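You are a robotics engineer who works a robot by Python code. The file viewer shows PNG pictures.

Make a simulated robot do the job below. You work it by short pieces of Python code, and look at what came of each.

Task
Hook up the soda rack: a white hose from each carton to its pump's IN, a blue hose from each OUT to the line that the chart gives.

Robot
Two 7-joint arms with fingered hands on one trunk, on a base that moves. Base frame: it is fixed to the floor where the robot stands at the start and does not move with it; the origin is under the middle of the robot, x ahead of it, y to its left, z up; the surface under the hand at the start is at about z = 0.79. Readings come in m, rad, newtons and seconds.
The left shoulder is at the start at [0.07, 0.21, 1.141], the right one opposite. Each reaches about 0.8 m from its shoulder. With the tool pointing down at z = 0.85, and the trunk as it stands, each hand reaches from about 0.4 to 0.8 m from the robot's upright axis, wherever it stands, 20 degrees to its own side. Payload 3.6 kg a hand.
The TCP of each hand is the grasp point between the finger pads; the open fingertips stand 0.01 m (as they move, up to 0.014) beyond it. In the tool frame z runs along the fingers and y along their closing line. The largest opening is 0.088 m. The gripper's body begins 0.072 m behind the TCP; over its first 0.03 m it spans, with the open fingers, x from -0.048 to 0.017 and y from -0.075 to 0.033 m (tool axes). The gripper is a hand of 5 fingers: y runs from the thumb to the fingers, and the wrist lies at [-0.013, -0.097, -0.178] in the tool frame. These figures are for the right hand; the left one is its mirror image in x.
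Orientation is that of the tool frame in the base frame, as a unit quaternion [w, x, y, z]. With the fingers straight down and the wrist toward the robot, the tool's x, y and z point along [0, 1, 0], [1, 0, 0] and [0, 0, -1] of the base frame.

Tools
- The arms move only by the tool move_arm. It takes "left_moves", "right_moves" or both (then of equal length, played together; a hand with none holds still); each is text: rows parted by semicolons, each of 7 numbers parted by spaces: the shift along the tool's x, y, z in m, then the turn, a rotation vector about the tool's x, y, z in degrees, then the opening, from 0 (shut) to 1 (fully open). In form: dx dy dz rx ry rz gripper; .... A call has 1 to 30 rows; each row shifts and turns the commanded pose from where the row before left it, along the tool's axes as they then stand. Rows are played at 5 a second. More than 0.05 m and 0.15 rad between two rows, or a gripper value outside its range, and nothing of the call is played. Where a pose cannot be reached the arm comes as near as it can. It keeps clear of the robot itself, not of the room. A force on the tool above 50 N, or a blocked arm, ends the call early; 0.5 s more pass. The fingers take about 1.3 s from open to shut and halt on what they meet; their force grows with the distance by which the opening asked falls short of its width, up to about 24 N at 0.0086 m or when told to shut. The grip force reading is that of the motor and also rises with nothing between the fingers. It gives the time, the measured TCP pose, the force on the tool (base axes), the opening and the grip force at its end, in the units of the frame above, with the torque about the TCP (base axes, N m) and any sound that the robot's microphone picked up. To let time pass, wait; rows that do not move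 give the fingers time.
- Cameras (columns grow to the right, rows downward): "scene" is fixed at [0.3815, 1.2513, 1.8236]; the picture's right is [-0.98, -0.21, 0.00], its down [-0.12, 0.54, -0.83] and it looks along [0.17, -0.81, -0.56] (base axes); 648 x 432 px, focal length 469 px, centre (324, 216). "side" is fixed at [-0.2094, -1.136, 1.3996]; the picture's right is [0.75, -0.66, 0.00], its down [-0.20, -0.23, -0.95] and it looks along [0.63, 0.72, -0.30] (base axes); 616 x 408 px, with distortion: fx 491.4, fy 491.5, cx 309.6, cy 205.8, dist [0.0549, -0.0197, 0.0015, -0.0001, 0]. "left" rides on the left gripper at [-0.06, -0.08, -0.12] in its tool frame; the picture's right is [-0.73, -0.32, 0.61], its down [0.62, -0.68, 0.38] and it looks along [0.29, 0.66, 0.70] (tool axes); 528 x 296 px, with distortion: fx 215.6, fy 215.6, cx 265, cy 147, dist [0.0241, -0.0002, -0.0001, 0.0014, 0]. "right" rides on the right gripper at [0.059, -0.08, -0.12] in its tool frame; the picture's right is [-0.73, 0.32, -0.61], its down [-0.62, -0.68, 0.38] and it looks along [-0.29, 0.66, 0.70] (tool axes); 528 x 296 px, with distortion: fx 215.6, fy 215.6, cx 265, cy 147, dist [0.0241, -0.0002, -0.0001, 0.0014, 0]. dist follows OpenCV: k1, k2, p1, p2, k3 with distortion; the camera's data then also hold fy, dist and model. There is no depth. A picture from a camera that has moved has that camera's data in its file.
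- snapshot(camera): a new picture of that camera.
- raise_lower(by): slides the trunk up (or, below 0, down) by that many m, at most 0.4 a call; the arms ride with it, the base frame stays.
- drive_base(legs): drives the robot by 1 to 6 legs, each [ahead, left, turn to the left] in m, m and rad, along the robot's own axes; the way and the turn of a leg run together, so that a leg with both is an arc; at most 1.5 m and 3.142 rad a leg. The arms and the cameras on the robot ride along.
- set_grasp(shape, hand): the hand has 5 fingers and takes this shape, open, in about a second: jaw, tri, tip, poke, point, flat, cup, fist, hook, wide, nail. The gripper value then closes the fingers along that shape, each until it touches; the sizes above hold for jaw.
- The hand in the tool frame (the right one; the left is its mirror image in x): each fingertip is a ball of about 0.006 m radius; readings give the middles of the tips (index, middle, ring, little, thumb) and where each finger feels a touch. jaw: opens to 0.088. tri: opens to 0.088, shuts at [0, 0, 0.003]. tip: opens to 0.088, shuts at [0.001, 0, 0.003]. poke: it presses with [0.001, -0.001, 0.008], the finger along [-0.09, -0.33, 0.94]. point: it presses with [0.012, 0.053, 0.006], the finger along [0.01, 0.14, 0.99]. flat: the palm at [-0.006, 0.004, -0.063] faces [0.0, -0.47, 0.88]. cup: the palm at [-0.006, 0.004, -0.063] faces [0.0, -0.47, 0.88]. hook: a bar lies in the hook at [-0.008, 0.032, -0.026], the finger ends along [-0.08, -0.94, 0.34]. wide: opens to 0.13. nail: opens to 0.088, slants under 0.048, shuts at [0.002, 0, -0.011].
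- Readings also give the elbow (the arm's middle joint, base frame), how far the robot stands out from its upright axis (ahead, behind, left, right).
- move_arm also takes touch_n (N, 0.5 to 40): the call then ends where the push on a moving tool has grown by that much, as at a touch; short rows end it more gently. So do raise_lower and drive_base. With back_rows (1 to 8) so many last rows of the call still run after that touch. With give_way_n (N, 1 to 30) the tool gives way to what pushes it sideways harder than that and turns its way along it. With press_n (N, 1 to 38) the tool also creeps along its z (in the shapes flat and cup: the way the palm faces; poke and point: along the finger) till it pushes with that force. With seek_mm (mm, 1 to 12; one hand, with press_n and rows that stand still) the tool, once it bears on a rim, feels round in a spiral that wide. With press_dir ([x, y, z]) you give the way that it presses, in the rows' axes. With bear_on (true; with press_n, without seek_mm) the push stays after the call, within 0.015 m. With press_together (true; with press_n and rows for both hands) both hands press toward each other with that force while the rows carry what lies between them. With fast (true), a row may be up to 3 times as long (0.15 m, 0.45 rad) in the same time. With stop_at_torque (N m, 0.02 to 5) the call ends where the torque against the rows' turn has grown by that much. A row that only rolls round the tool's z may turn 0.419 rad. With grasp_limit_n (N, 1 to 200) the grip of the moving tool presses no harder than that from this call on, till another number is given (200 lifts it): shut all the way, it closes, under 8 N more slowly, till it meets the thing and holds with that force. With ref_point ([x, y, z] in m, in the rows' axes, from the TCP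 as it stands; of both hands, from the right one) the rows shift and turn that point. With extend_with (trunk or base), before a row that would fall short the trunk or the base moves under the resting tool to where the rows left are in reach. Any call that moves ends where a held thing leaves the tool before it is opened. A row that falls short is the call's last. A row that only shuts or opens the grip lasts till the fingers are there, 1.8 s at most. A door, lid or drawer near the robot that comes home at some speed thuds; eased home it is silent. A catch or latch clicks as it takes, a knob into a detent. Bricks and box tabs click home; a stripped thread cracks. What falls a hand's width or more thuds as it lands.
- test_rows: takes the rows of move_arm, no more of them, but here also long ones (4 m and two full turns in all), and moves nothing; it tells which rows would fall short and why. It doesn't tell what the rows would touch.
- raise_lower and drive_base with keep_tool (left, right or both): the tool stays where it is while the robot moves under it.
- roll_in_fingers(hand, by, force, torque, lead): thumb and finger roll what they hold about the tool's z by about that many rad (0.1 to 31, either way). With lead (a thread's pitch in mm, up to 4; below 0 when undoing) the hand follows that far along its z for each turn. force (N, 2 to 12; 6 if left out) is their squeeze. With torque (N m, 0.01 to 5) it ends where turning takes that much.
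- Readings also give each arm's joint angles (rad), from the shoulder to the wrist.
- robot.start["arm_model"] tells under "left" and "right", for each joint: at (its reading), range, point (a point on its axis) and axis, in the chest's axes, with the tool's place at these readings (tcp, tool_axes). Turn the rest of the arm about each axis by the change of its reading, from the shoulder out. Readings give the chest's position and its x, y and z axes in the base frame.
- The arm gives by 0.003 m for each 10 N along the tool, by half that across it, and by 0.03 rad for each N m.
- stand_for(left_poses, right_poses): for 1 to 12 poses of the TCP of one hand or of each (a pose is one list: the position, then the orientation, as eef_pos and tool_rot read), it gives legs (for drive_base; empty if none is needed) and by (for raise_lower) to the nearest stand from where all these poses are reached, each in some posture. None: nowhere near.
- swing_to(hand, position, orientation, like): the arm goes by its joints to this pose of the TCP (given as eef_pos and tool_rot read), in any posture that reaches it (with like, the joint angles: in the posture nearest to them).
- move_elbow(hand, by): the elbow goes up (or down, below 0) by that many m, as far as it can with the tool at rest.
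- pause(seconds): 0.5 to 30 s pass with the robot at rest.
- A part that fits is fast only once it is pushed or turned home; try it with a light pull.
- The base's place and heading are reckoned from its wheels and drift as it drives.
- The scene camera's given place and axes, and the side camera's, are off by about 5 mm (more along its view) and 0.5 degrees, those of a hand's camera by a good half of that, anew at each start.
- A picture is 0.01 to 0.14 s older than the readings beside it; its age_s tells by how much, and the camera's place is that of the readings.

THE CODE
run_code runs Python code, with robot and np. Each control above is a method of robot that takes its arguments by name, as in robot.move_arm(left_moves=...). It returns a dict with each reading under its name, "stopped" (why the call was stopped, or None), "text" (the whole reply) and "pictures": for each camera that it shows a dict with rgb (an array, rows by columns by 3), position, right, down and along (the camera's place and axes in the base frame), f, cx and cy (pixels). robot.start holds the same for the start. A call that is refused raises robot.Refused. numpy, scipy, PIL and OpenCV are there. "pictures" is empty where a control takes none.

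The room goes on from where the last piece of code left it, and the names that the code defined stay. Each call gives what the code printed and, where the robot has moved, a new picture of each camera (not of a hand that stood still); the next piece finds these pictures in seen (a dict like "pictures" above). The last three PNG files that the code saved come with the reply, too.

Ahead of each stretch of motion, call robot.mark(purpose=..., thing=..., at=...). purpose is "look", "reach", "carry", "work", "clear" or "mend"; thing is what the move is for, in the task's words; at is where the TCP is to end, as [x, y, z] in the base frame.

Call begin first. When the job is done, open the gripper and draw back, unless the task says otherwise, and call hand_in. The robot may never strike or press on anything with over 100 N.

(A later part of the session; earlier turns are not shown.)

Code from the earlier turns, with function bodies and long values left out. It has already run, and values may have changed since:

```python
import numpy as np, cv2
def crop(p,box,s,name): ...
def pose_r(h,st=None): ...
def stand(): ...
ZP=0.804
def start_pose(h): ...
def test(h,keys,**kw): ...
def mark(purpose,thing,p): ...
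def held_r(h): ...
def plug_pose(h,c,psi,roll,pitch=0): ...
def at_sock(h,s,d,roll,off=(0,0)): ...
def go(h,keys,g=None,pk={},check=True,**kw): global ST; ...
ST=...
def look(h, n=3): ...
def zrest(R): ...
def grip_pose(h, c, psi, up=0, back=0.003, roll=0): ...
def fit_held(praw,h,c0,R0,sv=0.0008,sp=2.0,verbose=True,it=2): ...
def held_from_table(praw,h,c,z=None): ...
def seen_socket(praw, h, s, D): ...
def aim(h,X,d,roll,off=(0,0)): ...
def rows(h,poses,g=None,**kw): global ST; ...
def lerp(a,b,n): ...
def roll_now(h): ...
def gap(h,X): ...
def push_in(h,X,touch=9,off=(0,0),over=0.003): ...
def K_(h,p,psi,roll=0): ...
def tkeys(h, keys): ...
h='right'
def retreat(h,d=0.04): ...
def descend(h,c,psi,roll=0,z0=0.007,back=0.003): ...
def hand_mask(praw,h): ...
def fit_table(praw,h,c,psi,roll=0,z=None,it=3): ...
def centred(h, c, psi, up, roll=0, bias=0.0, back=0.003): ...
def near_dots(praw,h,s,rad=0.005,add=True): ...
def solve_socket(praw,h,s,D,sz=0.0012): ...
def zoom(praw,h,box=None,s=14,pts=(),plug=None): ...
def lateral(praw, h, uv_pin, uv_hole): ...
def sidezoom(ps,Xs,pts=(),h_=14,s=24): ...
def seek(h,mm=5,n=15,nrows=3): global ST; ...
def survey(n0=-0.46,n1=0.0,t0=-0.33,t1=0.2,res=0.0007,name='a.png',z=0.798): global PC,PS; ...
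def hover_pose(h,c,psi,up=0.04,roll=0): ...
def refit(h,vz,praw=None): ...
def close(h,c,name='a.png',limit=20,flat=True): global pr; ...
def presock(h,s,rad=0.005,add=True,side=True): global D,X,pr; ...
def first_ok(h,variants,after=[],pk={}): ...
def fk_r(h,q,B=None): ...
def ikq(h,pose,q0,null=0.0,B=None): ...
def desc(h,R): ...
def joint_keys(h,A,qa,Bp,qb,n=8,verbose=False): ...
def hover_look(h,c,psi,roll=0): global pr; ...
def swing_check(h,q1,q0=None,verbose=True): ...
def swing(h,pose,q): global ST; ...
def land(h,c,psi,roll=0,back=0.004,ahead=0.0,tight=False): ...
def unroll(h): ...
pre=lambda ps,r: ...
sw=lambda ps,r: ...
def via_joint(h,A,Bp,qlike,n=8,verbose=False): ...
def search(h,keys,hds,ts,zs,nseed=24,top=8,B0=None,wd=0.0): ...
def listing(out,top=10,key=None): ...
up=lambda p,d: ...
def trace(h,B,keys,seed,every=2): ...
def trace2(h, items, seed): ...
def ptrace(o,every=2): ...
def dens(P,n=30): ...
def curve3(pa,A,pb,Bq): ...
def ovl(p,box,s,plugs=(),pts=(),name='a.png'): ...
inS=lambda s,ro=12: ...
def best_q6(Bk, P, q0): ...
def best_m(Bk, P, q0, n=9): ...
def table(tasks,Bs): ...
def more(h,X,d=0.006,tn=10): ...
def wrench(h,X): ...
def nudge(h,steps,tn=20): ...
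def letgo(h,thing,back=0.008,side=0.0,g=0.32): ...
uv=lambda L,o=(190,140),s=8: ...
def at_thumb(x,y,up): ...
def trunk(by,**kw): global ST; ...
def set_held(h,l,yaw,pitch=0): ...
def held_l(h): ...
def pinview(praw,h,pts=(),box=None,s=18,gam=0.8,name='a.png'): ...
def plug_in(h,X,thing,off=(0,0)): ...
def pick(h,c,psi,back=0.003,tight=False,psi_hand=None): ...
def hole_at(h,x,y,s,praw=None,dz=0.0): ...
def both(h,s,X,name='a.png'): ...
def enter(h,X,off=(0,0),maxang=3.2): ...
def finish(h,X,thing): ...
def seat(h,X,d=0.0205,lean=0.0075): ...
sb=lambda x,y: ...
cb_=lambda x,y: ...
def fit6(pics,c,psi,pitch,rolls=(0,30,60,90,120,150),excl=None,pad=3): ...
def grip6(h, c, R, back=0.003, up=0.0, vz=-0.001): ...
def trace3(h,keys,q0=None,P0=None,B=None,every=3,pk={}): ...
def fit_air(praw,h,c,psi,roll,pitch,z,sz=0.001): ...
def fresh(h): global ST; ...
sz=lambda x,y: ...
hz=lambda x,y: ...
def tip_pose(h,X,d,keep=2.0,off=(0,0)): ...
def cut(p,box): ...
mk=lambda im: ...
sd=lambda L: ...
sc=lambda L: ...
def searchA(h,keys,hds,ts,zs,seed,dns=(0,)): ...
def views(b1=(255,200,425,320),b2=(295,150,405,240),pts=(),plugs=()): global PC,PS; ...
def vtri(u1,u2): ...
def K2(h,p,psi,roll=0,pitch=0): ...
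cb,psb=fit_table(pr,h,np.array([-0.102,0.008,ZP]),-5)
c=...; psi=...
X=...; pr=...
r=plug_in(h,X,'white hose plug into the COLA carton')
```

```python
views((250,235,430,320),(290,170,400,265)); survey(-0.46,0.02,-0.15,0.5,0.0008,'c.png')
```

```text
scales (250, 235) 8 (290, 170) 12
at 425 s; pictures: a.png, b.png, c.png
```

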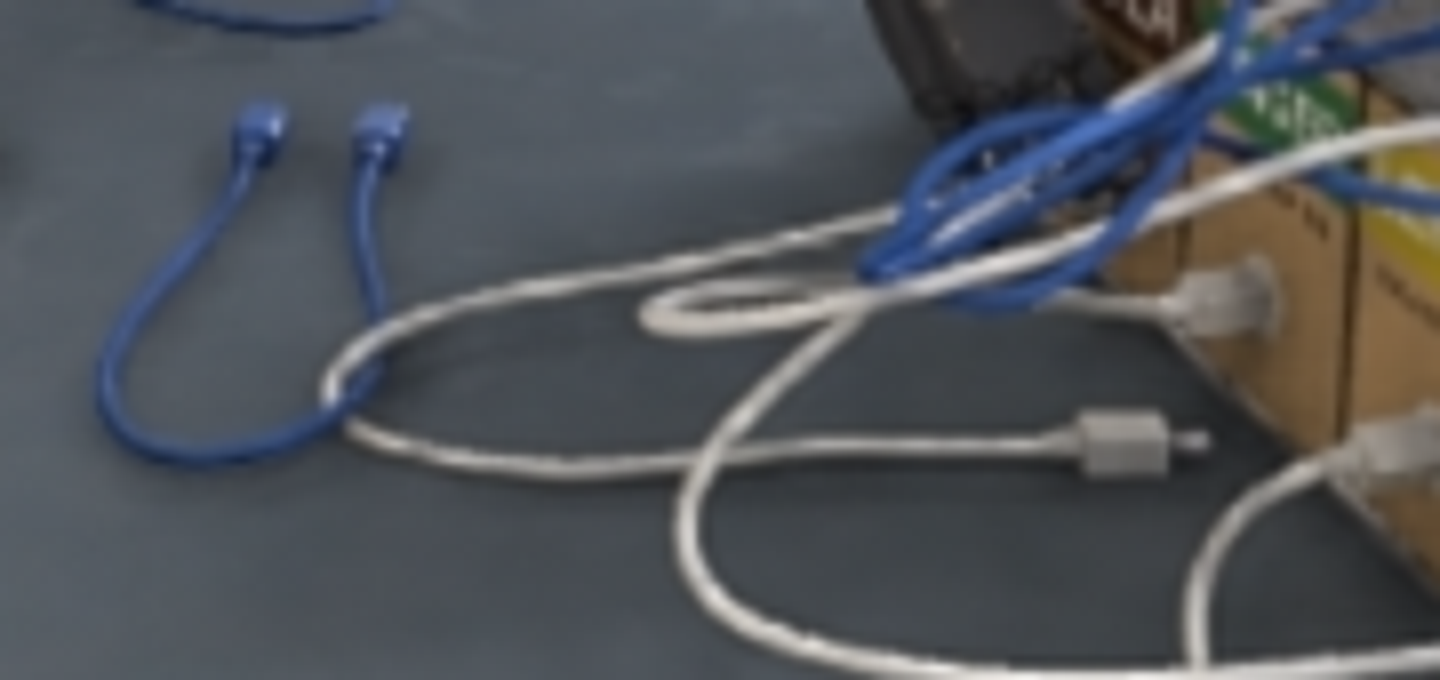

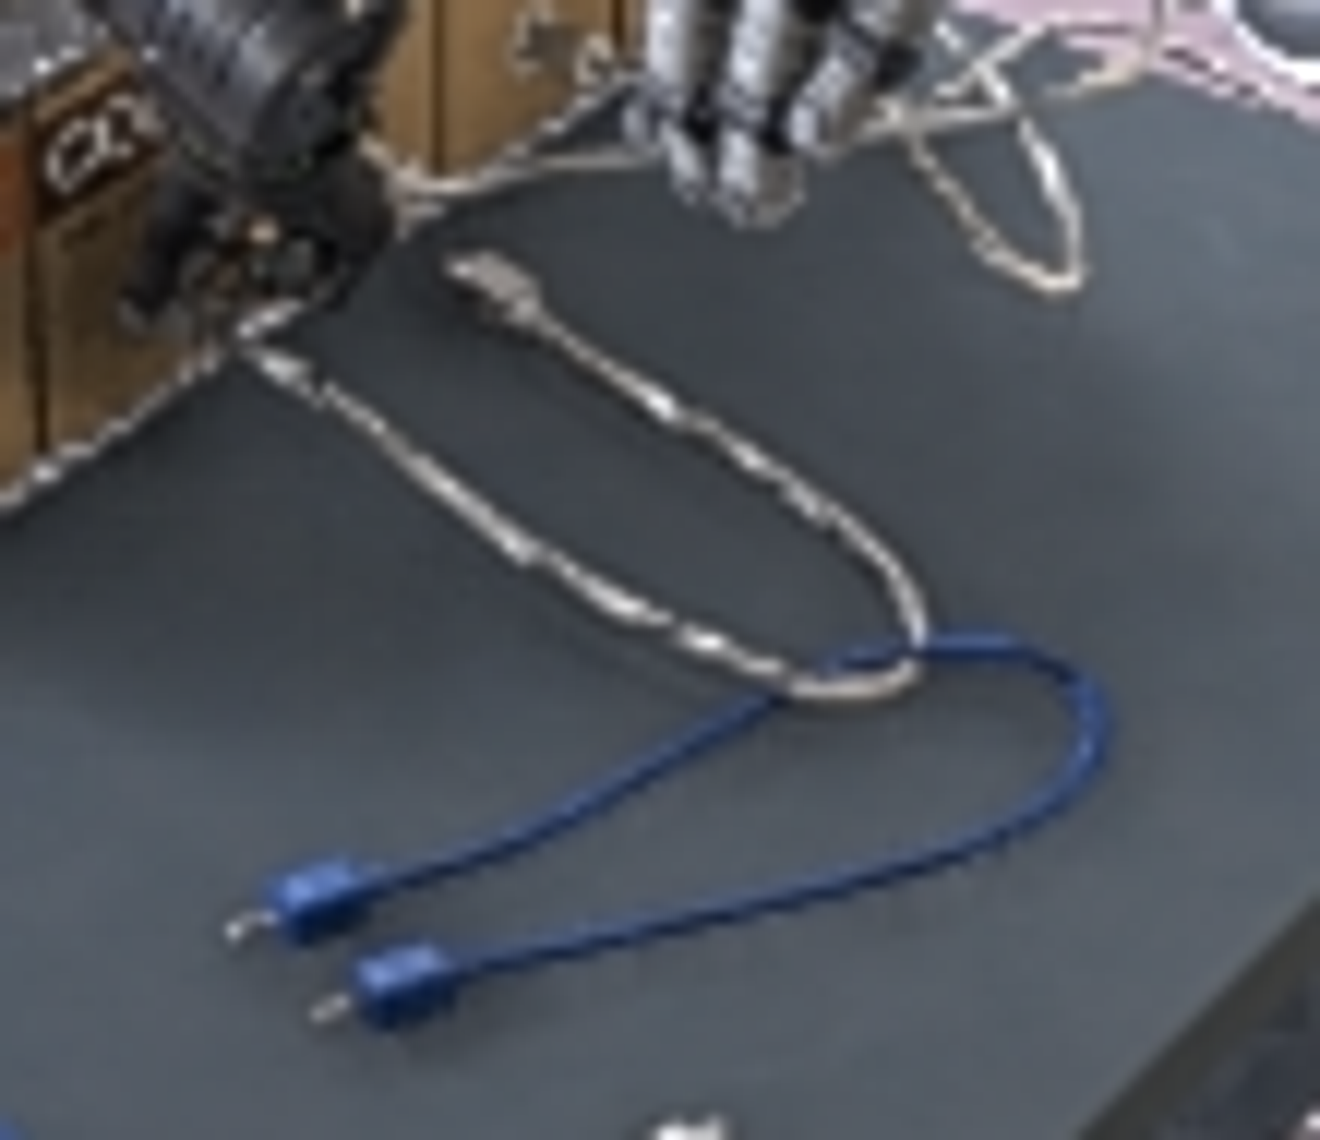

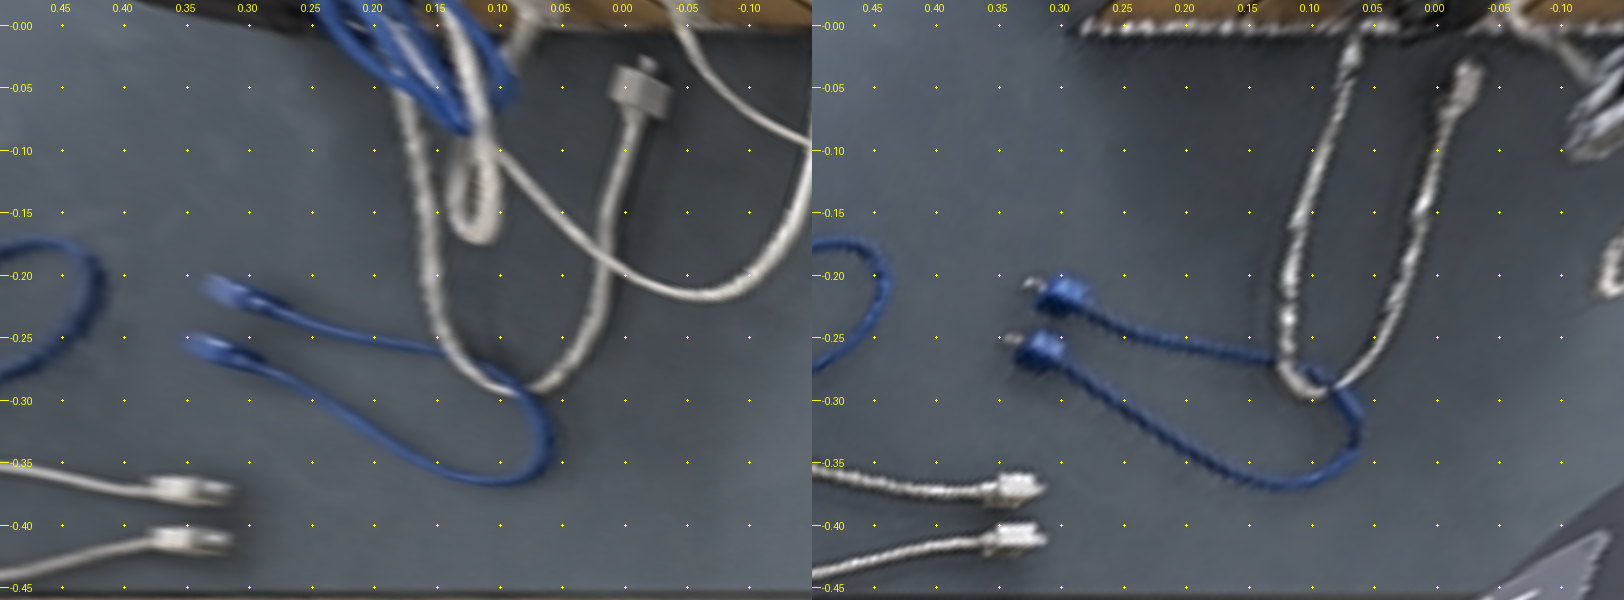

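```python
c=np.array([-0.372,0.343,ZP]); psi=269.0
ks=[retreat(h),K_(h,(-0.12,0.19,0.90),345,10),K_(h,(-0.29,0.32,0.88),285,8),hover_pose(h,c,psi,0.035)]
trace3(h,ks+[grip_pose(h,c,psi)],every=3); print(test(h,ks+[grip_pose(h,c,psi)]))
mark('reach','white hose plug for the ORANGE carton',grip_pose(h,c,psi)[0])
if go(h,ks,g=0.3):
    c,psi=hover_look(h,c,psi); crop(pr,(130,100,400,296),6,'b.png')
```

```text
0.45 [-0.08  0.15  0.89] [ 0.34  2.   -1.38  1.88 -1.99  0.97  0.23]
   0.12 [-0.16  0.22  0.9 ] [ 0.21  1.92 -1.05  2.04 -1.75  1.3   0.62]
   0.0 [-0.22  0.27  0.89] [-0.12  1.8  -0.61  2.03 -1.49  1.41  1.02]
   0.13 [-0.29  0.32  0.88] [-0.71  1.85 -0.03  2.   -1.2   1.29  1.38]
   -0.39 [-0.36  0.35  0.82] [-1.15  2.11  0.17  1.9  -0.72  0.87  1.31]
   -0.75 [-0.37  0.35  0.8 ] [-1.15  2.2   0.15  1.89 -0.59  0.78  1.23]
  min margin -0.75 min |q6| 0.72 16 rows
right hand would fall short: row 15, 16 (row 15: joint 1 at its end (1 is at the shoulder); short by 0.007 m and 0.017 rad; another posture of the arm reaches the last pose; with extend_with the robot looks for a place from which the rows are in reach)
go 15 rows; off mm [-3.8 -1.4  1.6] deg [-0.42  0.06  0.46]
right p [-0.361   0.3456  0.8375] F [0.  0.1 0. ] w 0.0269 gf 0.0 q [-1.15  1.99  0.21  1.95 -0.86  0.98  1.43] t 428.0
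table fit shift mm [ 1.   3.3 -0.2] psi 269.5 e 15.6
[-0.371   0.3463  0.798 ] 269.5 [ 20.4  18.9 -19.7]
at 428 s; pictures: scene, right, side, a.png, b.png
```

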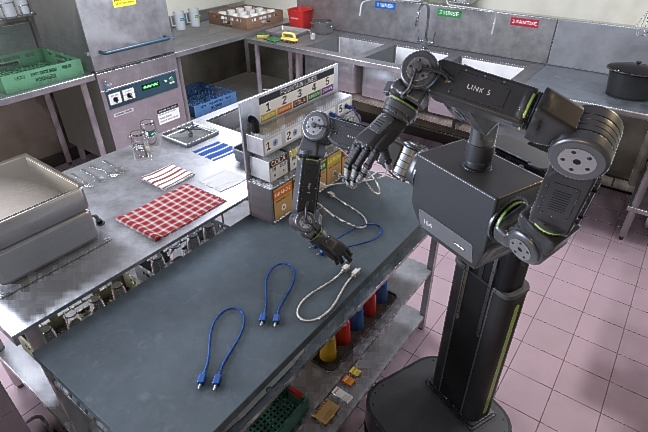

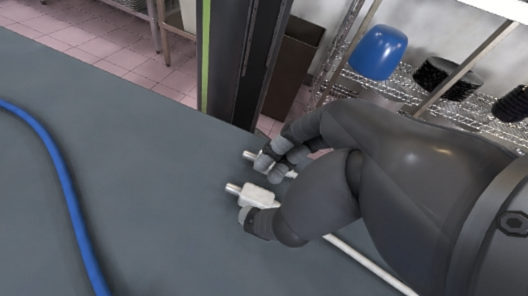

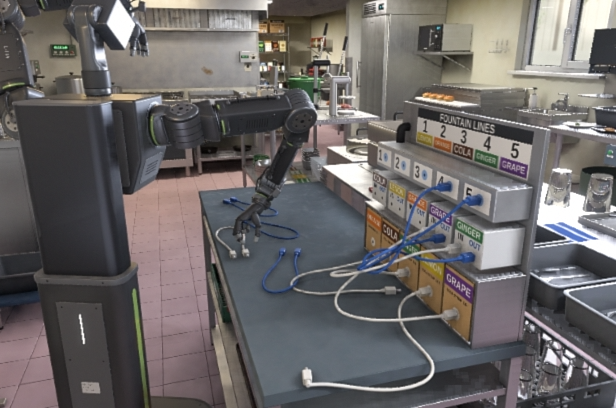

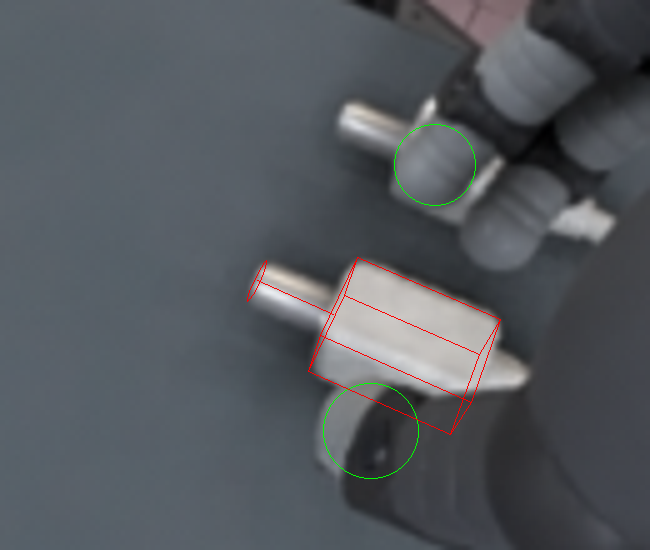

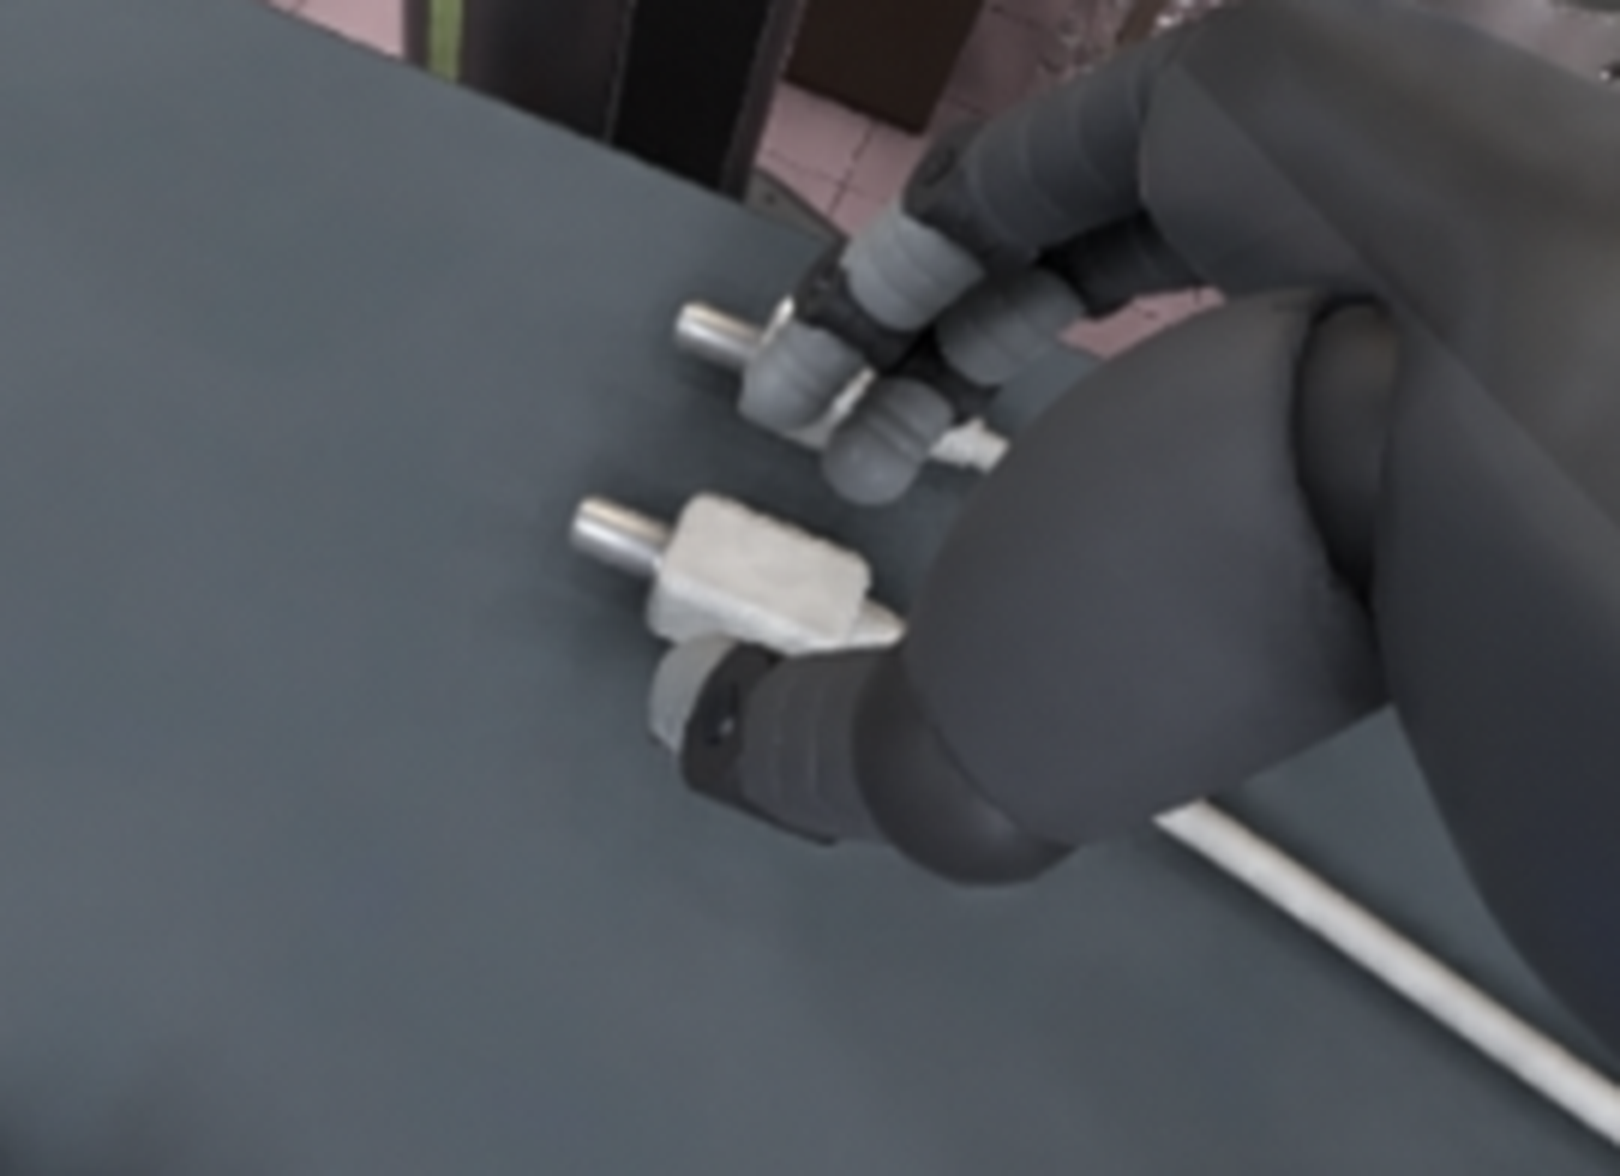

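```python
q=np.array(ST['right_joint angles']); B=stand(); gp=grip_pose(h,c,psi); a=start_pose(h)
print('now elbow',fk_r(h,q)[2][3].round(3), 'tcp err',(fk_r(h,q)[0]-pose_r(h)[0]).round(4))
for dz in (0,-0.03,-0.06):
    Bz=B.copy(); Bz[3]+=dz
    for d in (0,0.2,0.4,0.6,0.8,1.0):
        q0=q.copy(); q0[2]-=d; q0[0]+=0.9*d+0.05
        qq,m=ikq(h,gp,q0,B=Bz); print(dz,d,round(m,2),qq.round(2),fk_r(h,qq,Bz)[2][3].round(3))
```

```text
now elbow [-0.223  0.27   1.238] tcp err [-0.0025 -0.0055  0.0032]
0 0 -0.74 [-1.15  2.26  0.11  1.88 -0.5   0.75  1.16] [-0.24   0.344  1.266]
0 0.2 -0.74 [-1.15  2.26  0.11  1.88 -0.5   0.75  1.16] [-0.24   0.344  1.266]
0 0.4 -0.74 [-1.15  2.26  0.11  1.88 -0.51  0.76  1.16] [-0.24   0.343  1.265]
0 0.6 -0.75 [-1.15  2.25  0.12  1.88 -0.52  0.76  1.17] [-0.239  0.341  1.265]
0 0.8 -0.75 [-1.15  2.25  0.12  1.88 -0.53  0.76  1.18] [-0.239  0.34   1.264]
0 1.0 -0.09 [ 0.16  1.25 -0.8   1.86 -1.38  1.41  1.69] [-0.251  0.182  1.1  ]
-0.03 0 -0.19 [-1.15  2.13  0.16  1.94 -0.7   0.86  1.34] [-0.229  0.308  1.223]
-0.03 0.2 -0.19 [-1.15  2.13  0.15  1.94 -0.7   0.86  1.33] [-0.229  0.309  1.223]
-0.03 0.4 -0.19 [-1.15  2.12  0.16  1.94 -0.71  0.86  1.34] [-0.229  0.307  1.223]
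-0.03 0.6 -0.21 [-1.15  2.11  0.17  1.94 -0.73  0.87  1.35] [-0.228  0.304  1.221]
-0.03 0.8 -0.22 [-1.15  2.11  0.18  1.94 -0.73  0.88  1.36] [-0.228  0.302  1.221]
-0.03 1.0 -0.13 [ 0.17  1.32 -0.77  1.94 -1.33  1.41  1.73] [-0.245  0.178  1.091]
-0.06 0 0.09 [-1.06  1.99  0.18  2.01 -0.85  1.    1.48] [-0.224  0.267  1.19 ]
-0.06 0.2 0.11 [-1.04  2.03  0.14  2.01 -0.8   0.96  1.45] [-0.226  0.277  1.198]
-0.06 0.4 0.1 [-1.05  2.01  0.16  2.01 -0.83  0.98  1.46] [-0.225  0.272  1.194]
-0.06 0.6 0.07 [-1.08  1.95  0.23  2.01 -0.89  1.03  1.51] [-0.223  0.258  1.184]
-0.06 0.8 0.04 [-1.11  1.91  0.29  2.01 -0.94  1.06  1.55] [-0.222  0.248  1.175]
-0.06 1.0 -0.2 [ 0.16  1.38 -0.71  2.01 -1.27  1.41  1.76] [-0.241  0.173  1.08 ]
at 428 s; pictures: none, as the robot has not moved
```

```python
trunk(-0.06,keep_tool='right')
c,psi=hover_look(h,c,psi); t_=test(h,[centred(h,c,psi,-0.002,0,0.008)]); print(t_)
if 'every row' in t_: print(pick(h,c,psi,tight=True),held_l(h))
```

```text
right p [-0.3608  0.3453  0.8375] F [-0.1  0.2  0.8] w 0.0269 gf 0.1 q [-0.74  1.91 -0.02  2.08 -0.89  1.12  1.52] t 429.5
[-0.749  0.27   1.183  1.152]
table fit shift mm [-1.1 -1.2  0. ] psi 269.5 e 16.1
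[-0.3721  0.3451  0.798 ] 269.5 [ 20.4  18.9 -19.7]
every row is in reach
right p [-0.3652  0.3496  0.8025] F [0.5 0.  1.7] w 0.0272 gf 0.1 q [-1.01  1.96  0.14  2.02 -0.87  1.02  1.48] t 432.7
   tips [[6.8, 20.4, 2.6], [-0.2, -19.7, 2.3]] touch [[-10.7, 17.0, 10.1]]
  EXTRA: ["stopped in row 13 (right hand): the force on the tool changed by as much as was asked; the commanded pose now lies on the row's line, as far along as the tool got"]
   tips z [0.0121 0.0061 0.0093]
table fit shift mm [2.7 0.5 0. ] psi 270.9 e 23.8
[-0.3694  0.3455  0.798 ] 270.9 [ 20.4  18.9 -19.7]
plug in grip axes [ 0.0037 -0.0046 -0.0025]
right p [-0.3653  0.3494  0.8023] F [-0.1  0.2  0.5] w 0.012 gf 13.7 q [-1.01  1.96  0.14  2.02 -0.87  1.02  1.48] t 434.1
   tips [[7.1, 10.8, 3.2], [-0.1, -12.1, 2.1]] touch [[7.5, 8.1, 1.9], [-7.2, 7.5, 2.6], [0.2, -9.4, 1.4]]
from table [ 3.6  0.4 -0.8]
held: centre [ 3.   1.6 -1. ] tip [30.5  1.3 -1. ] roll/pitch/yaw [-6.4  0.1 -0.5] change [-0.6  1.1 -0.  -6.4  0.1 -0.5] e 24.9
True (array([ 3. ,  1.6, -1. ]), array([ 0. ,  0. , -0.5]))
at 434 s; pictures: scene, right, left, side, b.png, a.png
```

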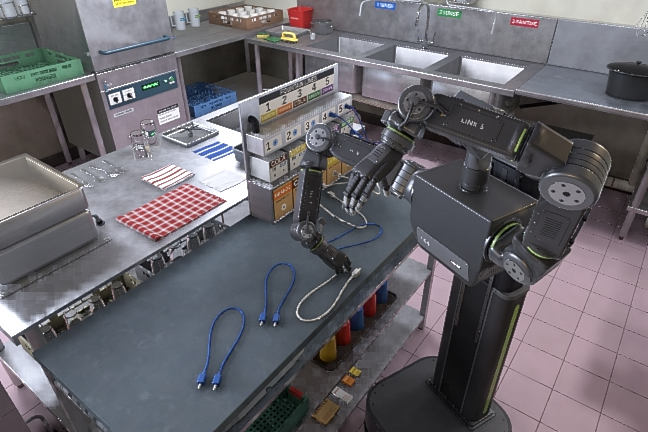

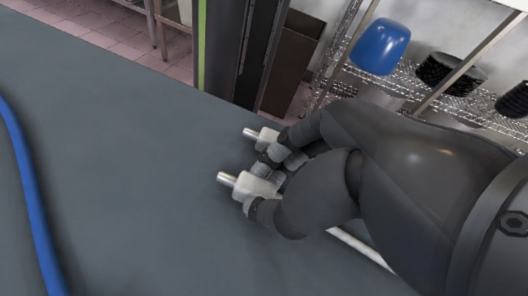

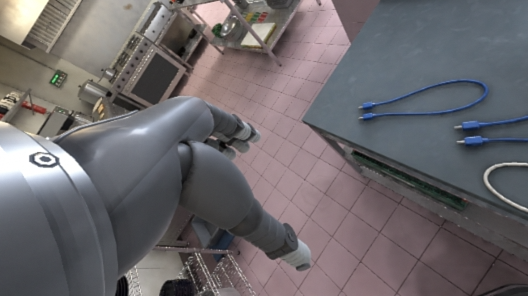

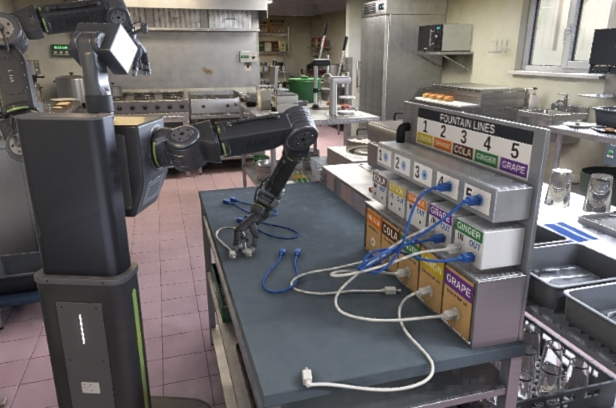

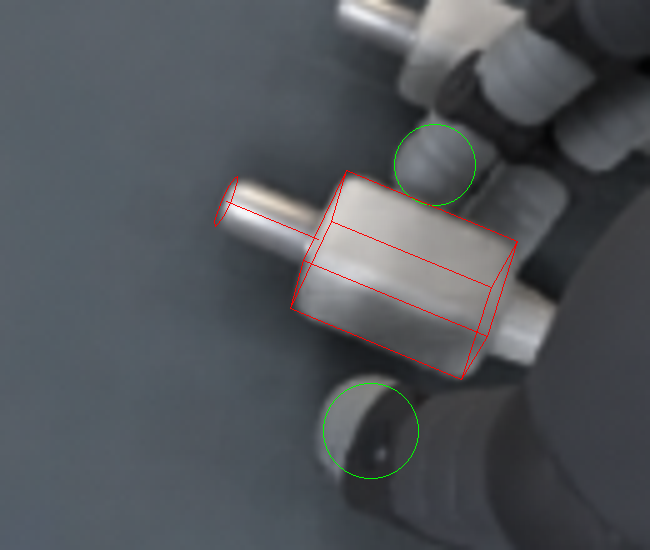

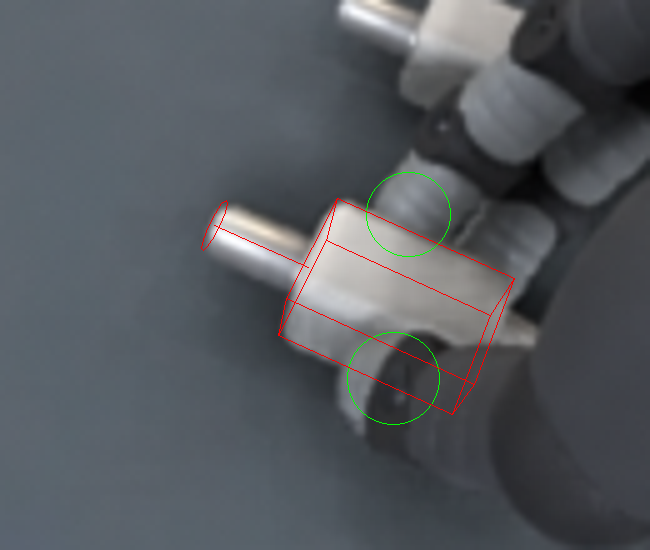

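```python
s='C1'; c_,Rp=held_r(h)
k1=[plug_pose(h,(-0.35,0.365,0.85),273,8),plug_pose(h,(-0.26,0.44,0.97),290,25),plug_pose(h,(-0.15,0.47,1.07),315,28)]
k2=[plug_pose(h,(-0.10,0.36,0.98),345,20),plug_pose(h,(-0.075,0.245,0.865),358,11),at_sock(h,s,0.04,10),at_sock(h,s,0.024,10)]
trace3(h,k1+k2,every=2); print(test(h,k1+k2)); print(pose_r('left')[0])
```

```text
0.35 [-0.35  0.37  0.86] [-0.77  2.11  0.06  2.09 -0.88  1.06  1.58]
   0.22 [-0.3   0.41  0.92] [-0.6   2.26  0.07  2.06 -0.87  1.19  1.54]
   0.1 [-0.25  0.44  0.98] [-0.5   2.37  0.09  1.95 -0.89  1.32  1.37]
   0.01 [-0.19  0.46  1.04] [-0.41  2.45  0.02  1.79 -0.9   1.41  0.99]
   0.04 [-0.15  0.45  1.05] [-0.33  2.45 -0.1   1.76 -0.98  1.37  0.66]
   0.17 [-0.12  0.39  1.01] [-0.23  2.37 -0.31  1.89 -1.18  1.24  0.44]
   0.27 [-0.1   0.34  0.96] [-0.16  2.3  -0.54  1.96 -1.4   1.1   0.29]
   0.35 [-0.09  0.28  0.9 ] [-0.19  2.21 -0.73  1.97 -1.64  0.96  0.26]
   0.49 [-0.06  0.23  0.85] [-0.26  2.08 -0.84  1.83 -1.82  0.85  0.2 ]
   0.53 [-0.04  0.22  0.84] [-0.27  2.03 -0.84  1.76 -1.82  0.84  0.15]
  min margin 0.0 min |q6| 0.84 19 rows
every row is in reach
[-0.6301  0.6662  1.3248]
at 434 s; pictures: scene, side
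```

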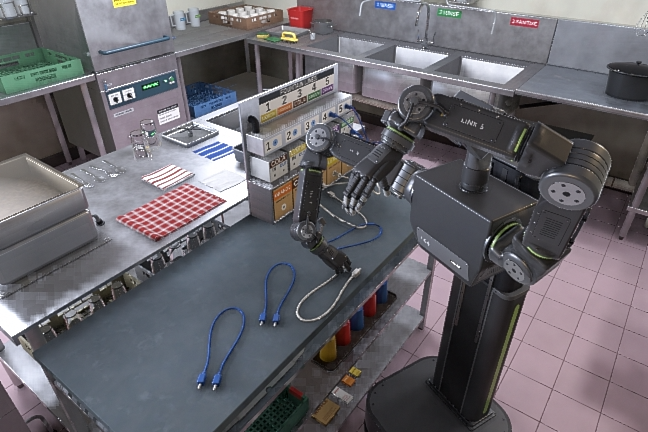

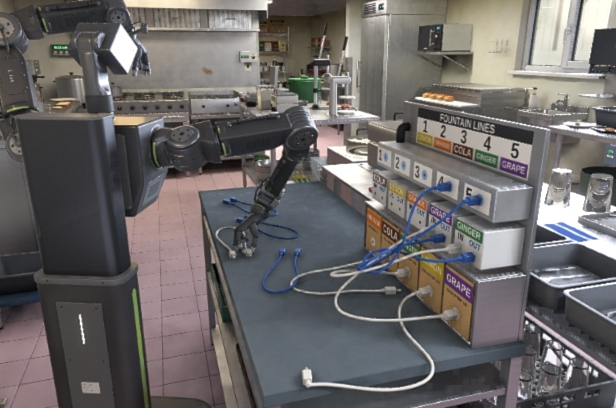

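```python
mark('carry','white hose plug to the ORANGE carton',at_sock(h,s,0.024,10)[0])
trunk(0.06)
k1=[plug_pose(h,(-0.27,0.43,0.97),290,25),plug_pose(h,(-0.15,0.47,1.07),318,28)]
trace3(h,k1+k2,every=0)
if go(h,k1): views((195,150,385,310),(230,150,400,335))
```

```text
right p [-0.3656  0.3492  0.8626] F [-0.4  0.  -0.3] w 0.0121 gf 14.5 q [-1.02  1.97  0.15  2.02 -0.87  1.02  1.48] t 435.5
   tips [[7.1, 10.8, 3.2], [-0.1, -12.1, 2.1]] touch [[7.4, 8.4, 2.5], [-8.4, 7.7, 2.6], [0.2, -8.2, 2.5]]
[-0.749  0.27   1.183  1.211]
  min margin 0.09 min |q6| 0.84 18 rows
go 9 rows; off mm [-0.2 -1.5  0.4] deg [ 0.48 -0.13 -0.19]
right p [-0.1554  0.469   1.0729] F [-0.1 -0.5 -0.1] w 0.0113 gf 14.5 q [-0.44  2.38  0.01  1.79 -1.06  1.34  0.85] t 438.3
   tips [[8.0, 10.1, 2.4], [-0.1, -12.1, 2.1]] touch [[8.4, 6.7, 2.9], [-6.7, 8.7, 2.4], [-0.1, -8.8, 1.8]]
scales (195, 150) 7 (230, 150) 8
at 440 s; pictures: scene, right, left, side, a.png, b.png
```

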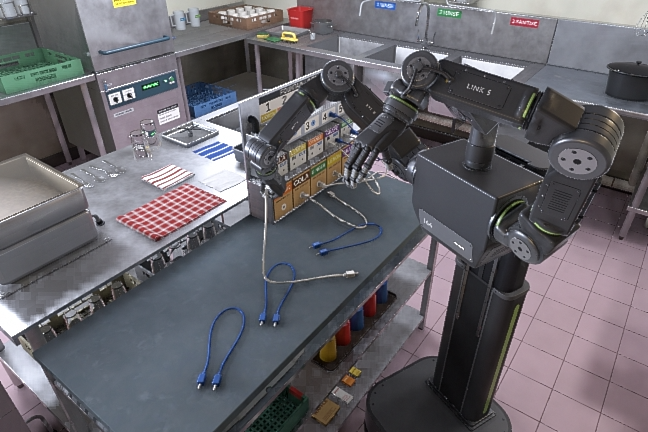

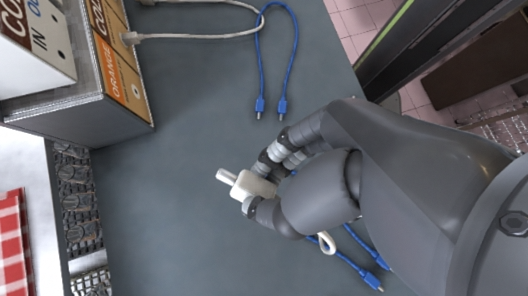

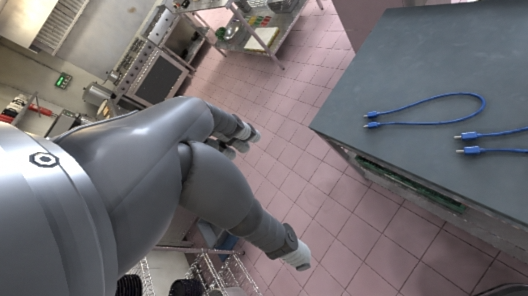

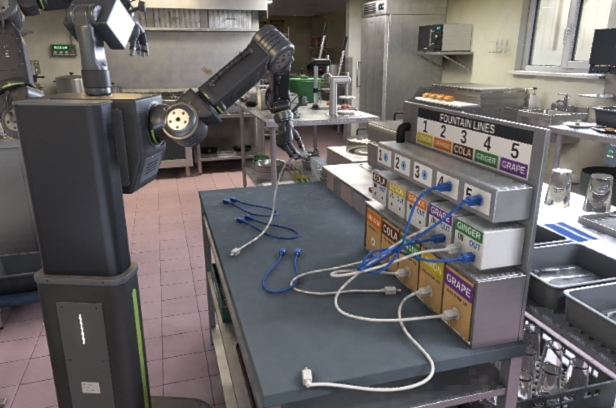

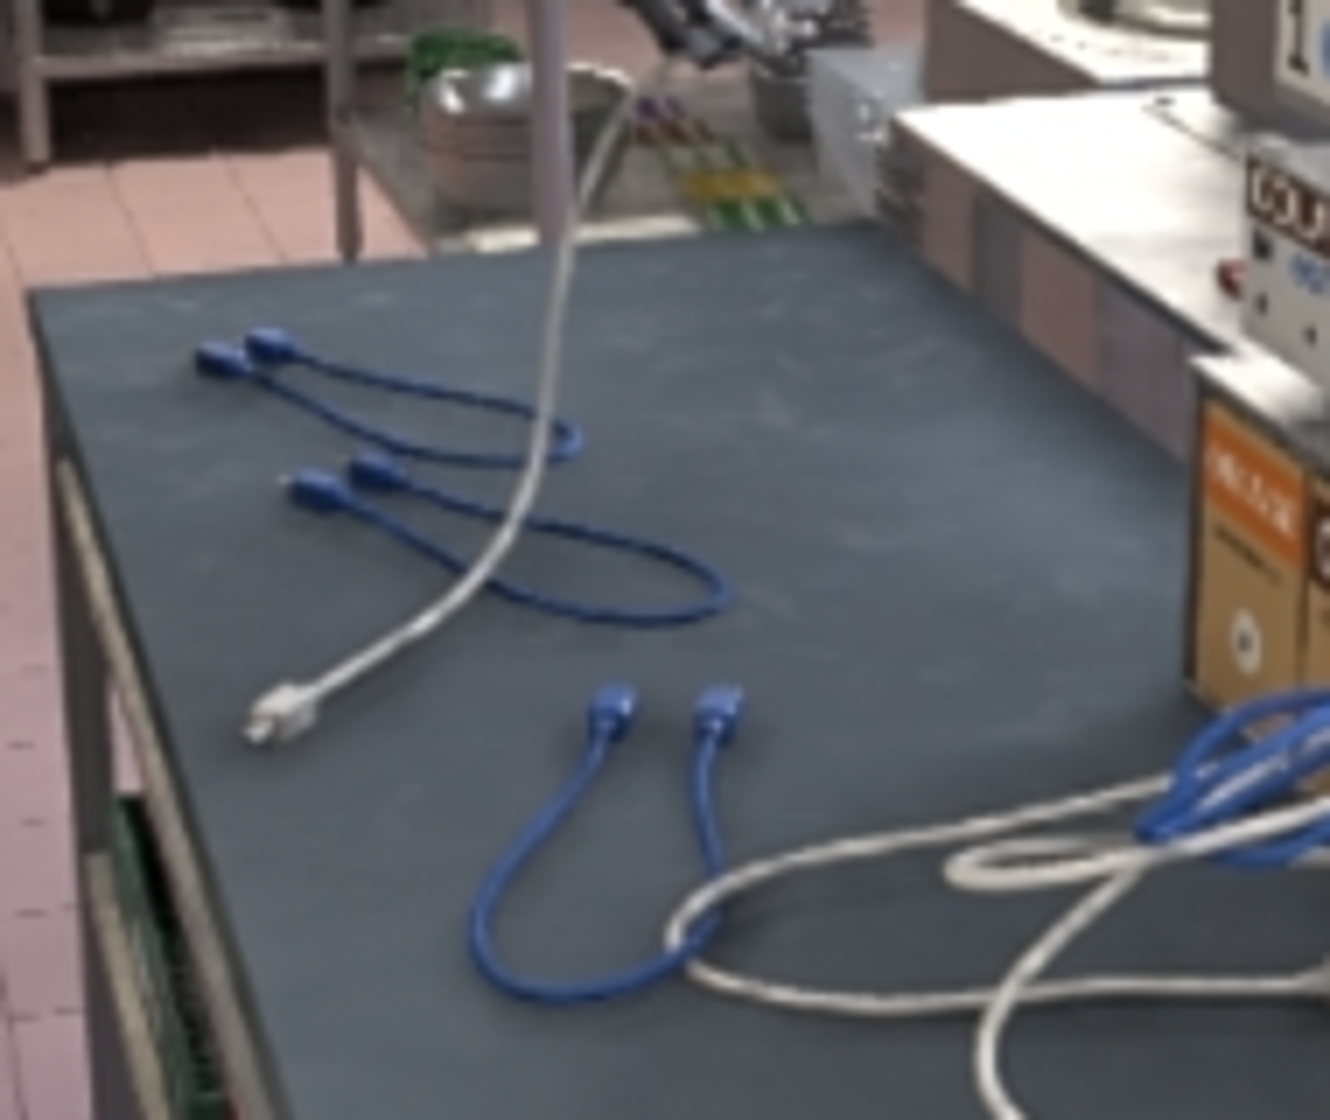

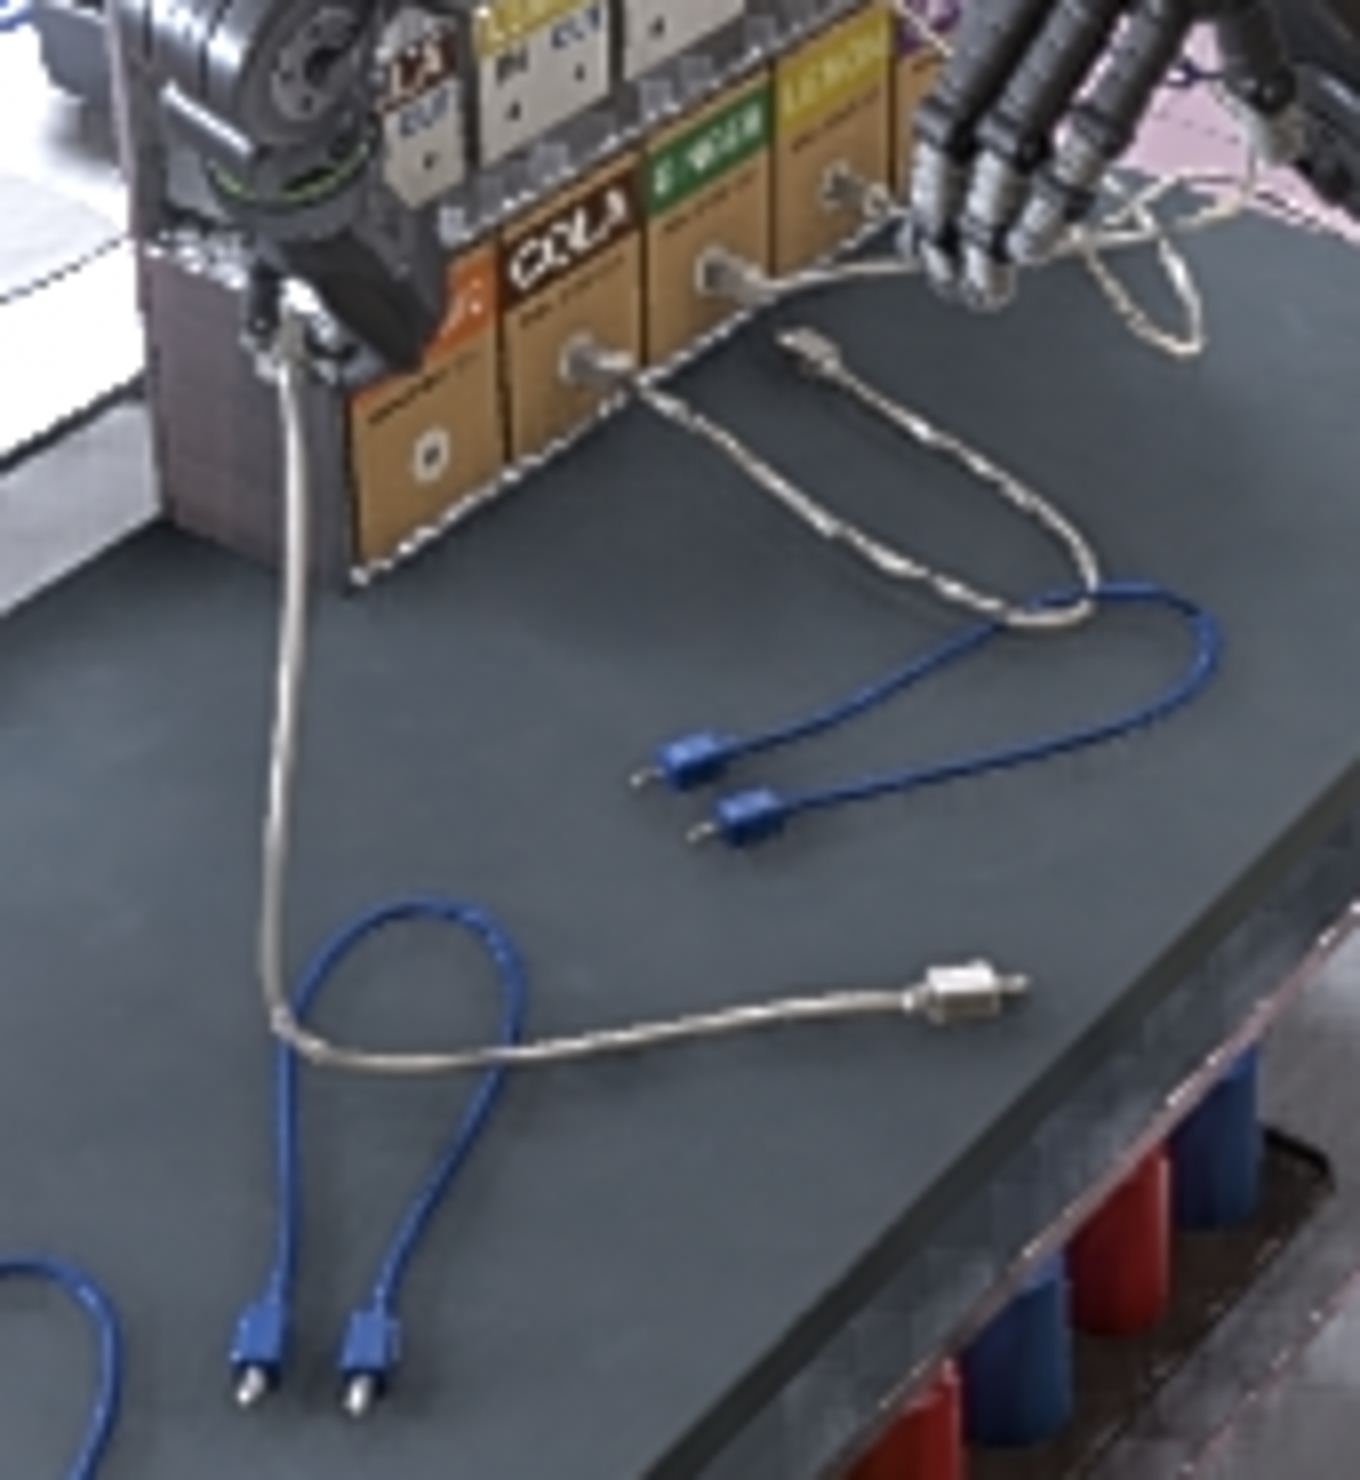

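```python
k2=[plug_pose(h,(-0.075,0.375,0.995),345,20),plug_pose(h,(-0.065,0.25,0.87),358,11),at_sock(h,s,0.036,10),at_sock(h,s,0.024,10)]
if go(h,k2):
    pr=look(h,4); D=near_dots(pr,h,s,0.005,True); X=solve_socket(pr,h,s,D); gap(h,X); both(h,s,X,'c.png')
```

```text
go 10 rows; off mm [1.2 0.3 1.3] deg [ 0.22 -0.06 -0.36]
right p [-0.0402  0.222   0.8423] F [ 0.3 -0.2 -0.5] w 0.0114 gf 13.9 q [-0.51  1.91 -0.66  1.66 -1.92  0.81  0.25] t 447.6
   tips [[6.5, 11.2, 2.9], [1.7, -13.0, 2.6]] touch [[7.3, 8.4, 3.5], [-7.1, 7.4, 3.6], [0.8, -9.2, 1.9]]
{'C1': ([0.6, -0.1], 0.8)}
socket - model mm [-0.   0.6 -0. ] res [ 0. -0.]
body front - socket mm [-23.6   0.    0.9] axis [ 1.    -0.006  0.001]
at 448 s; pictures: scene, right, side, c.png
```

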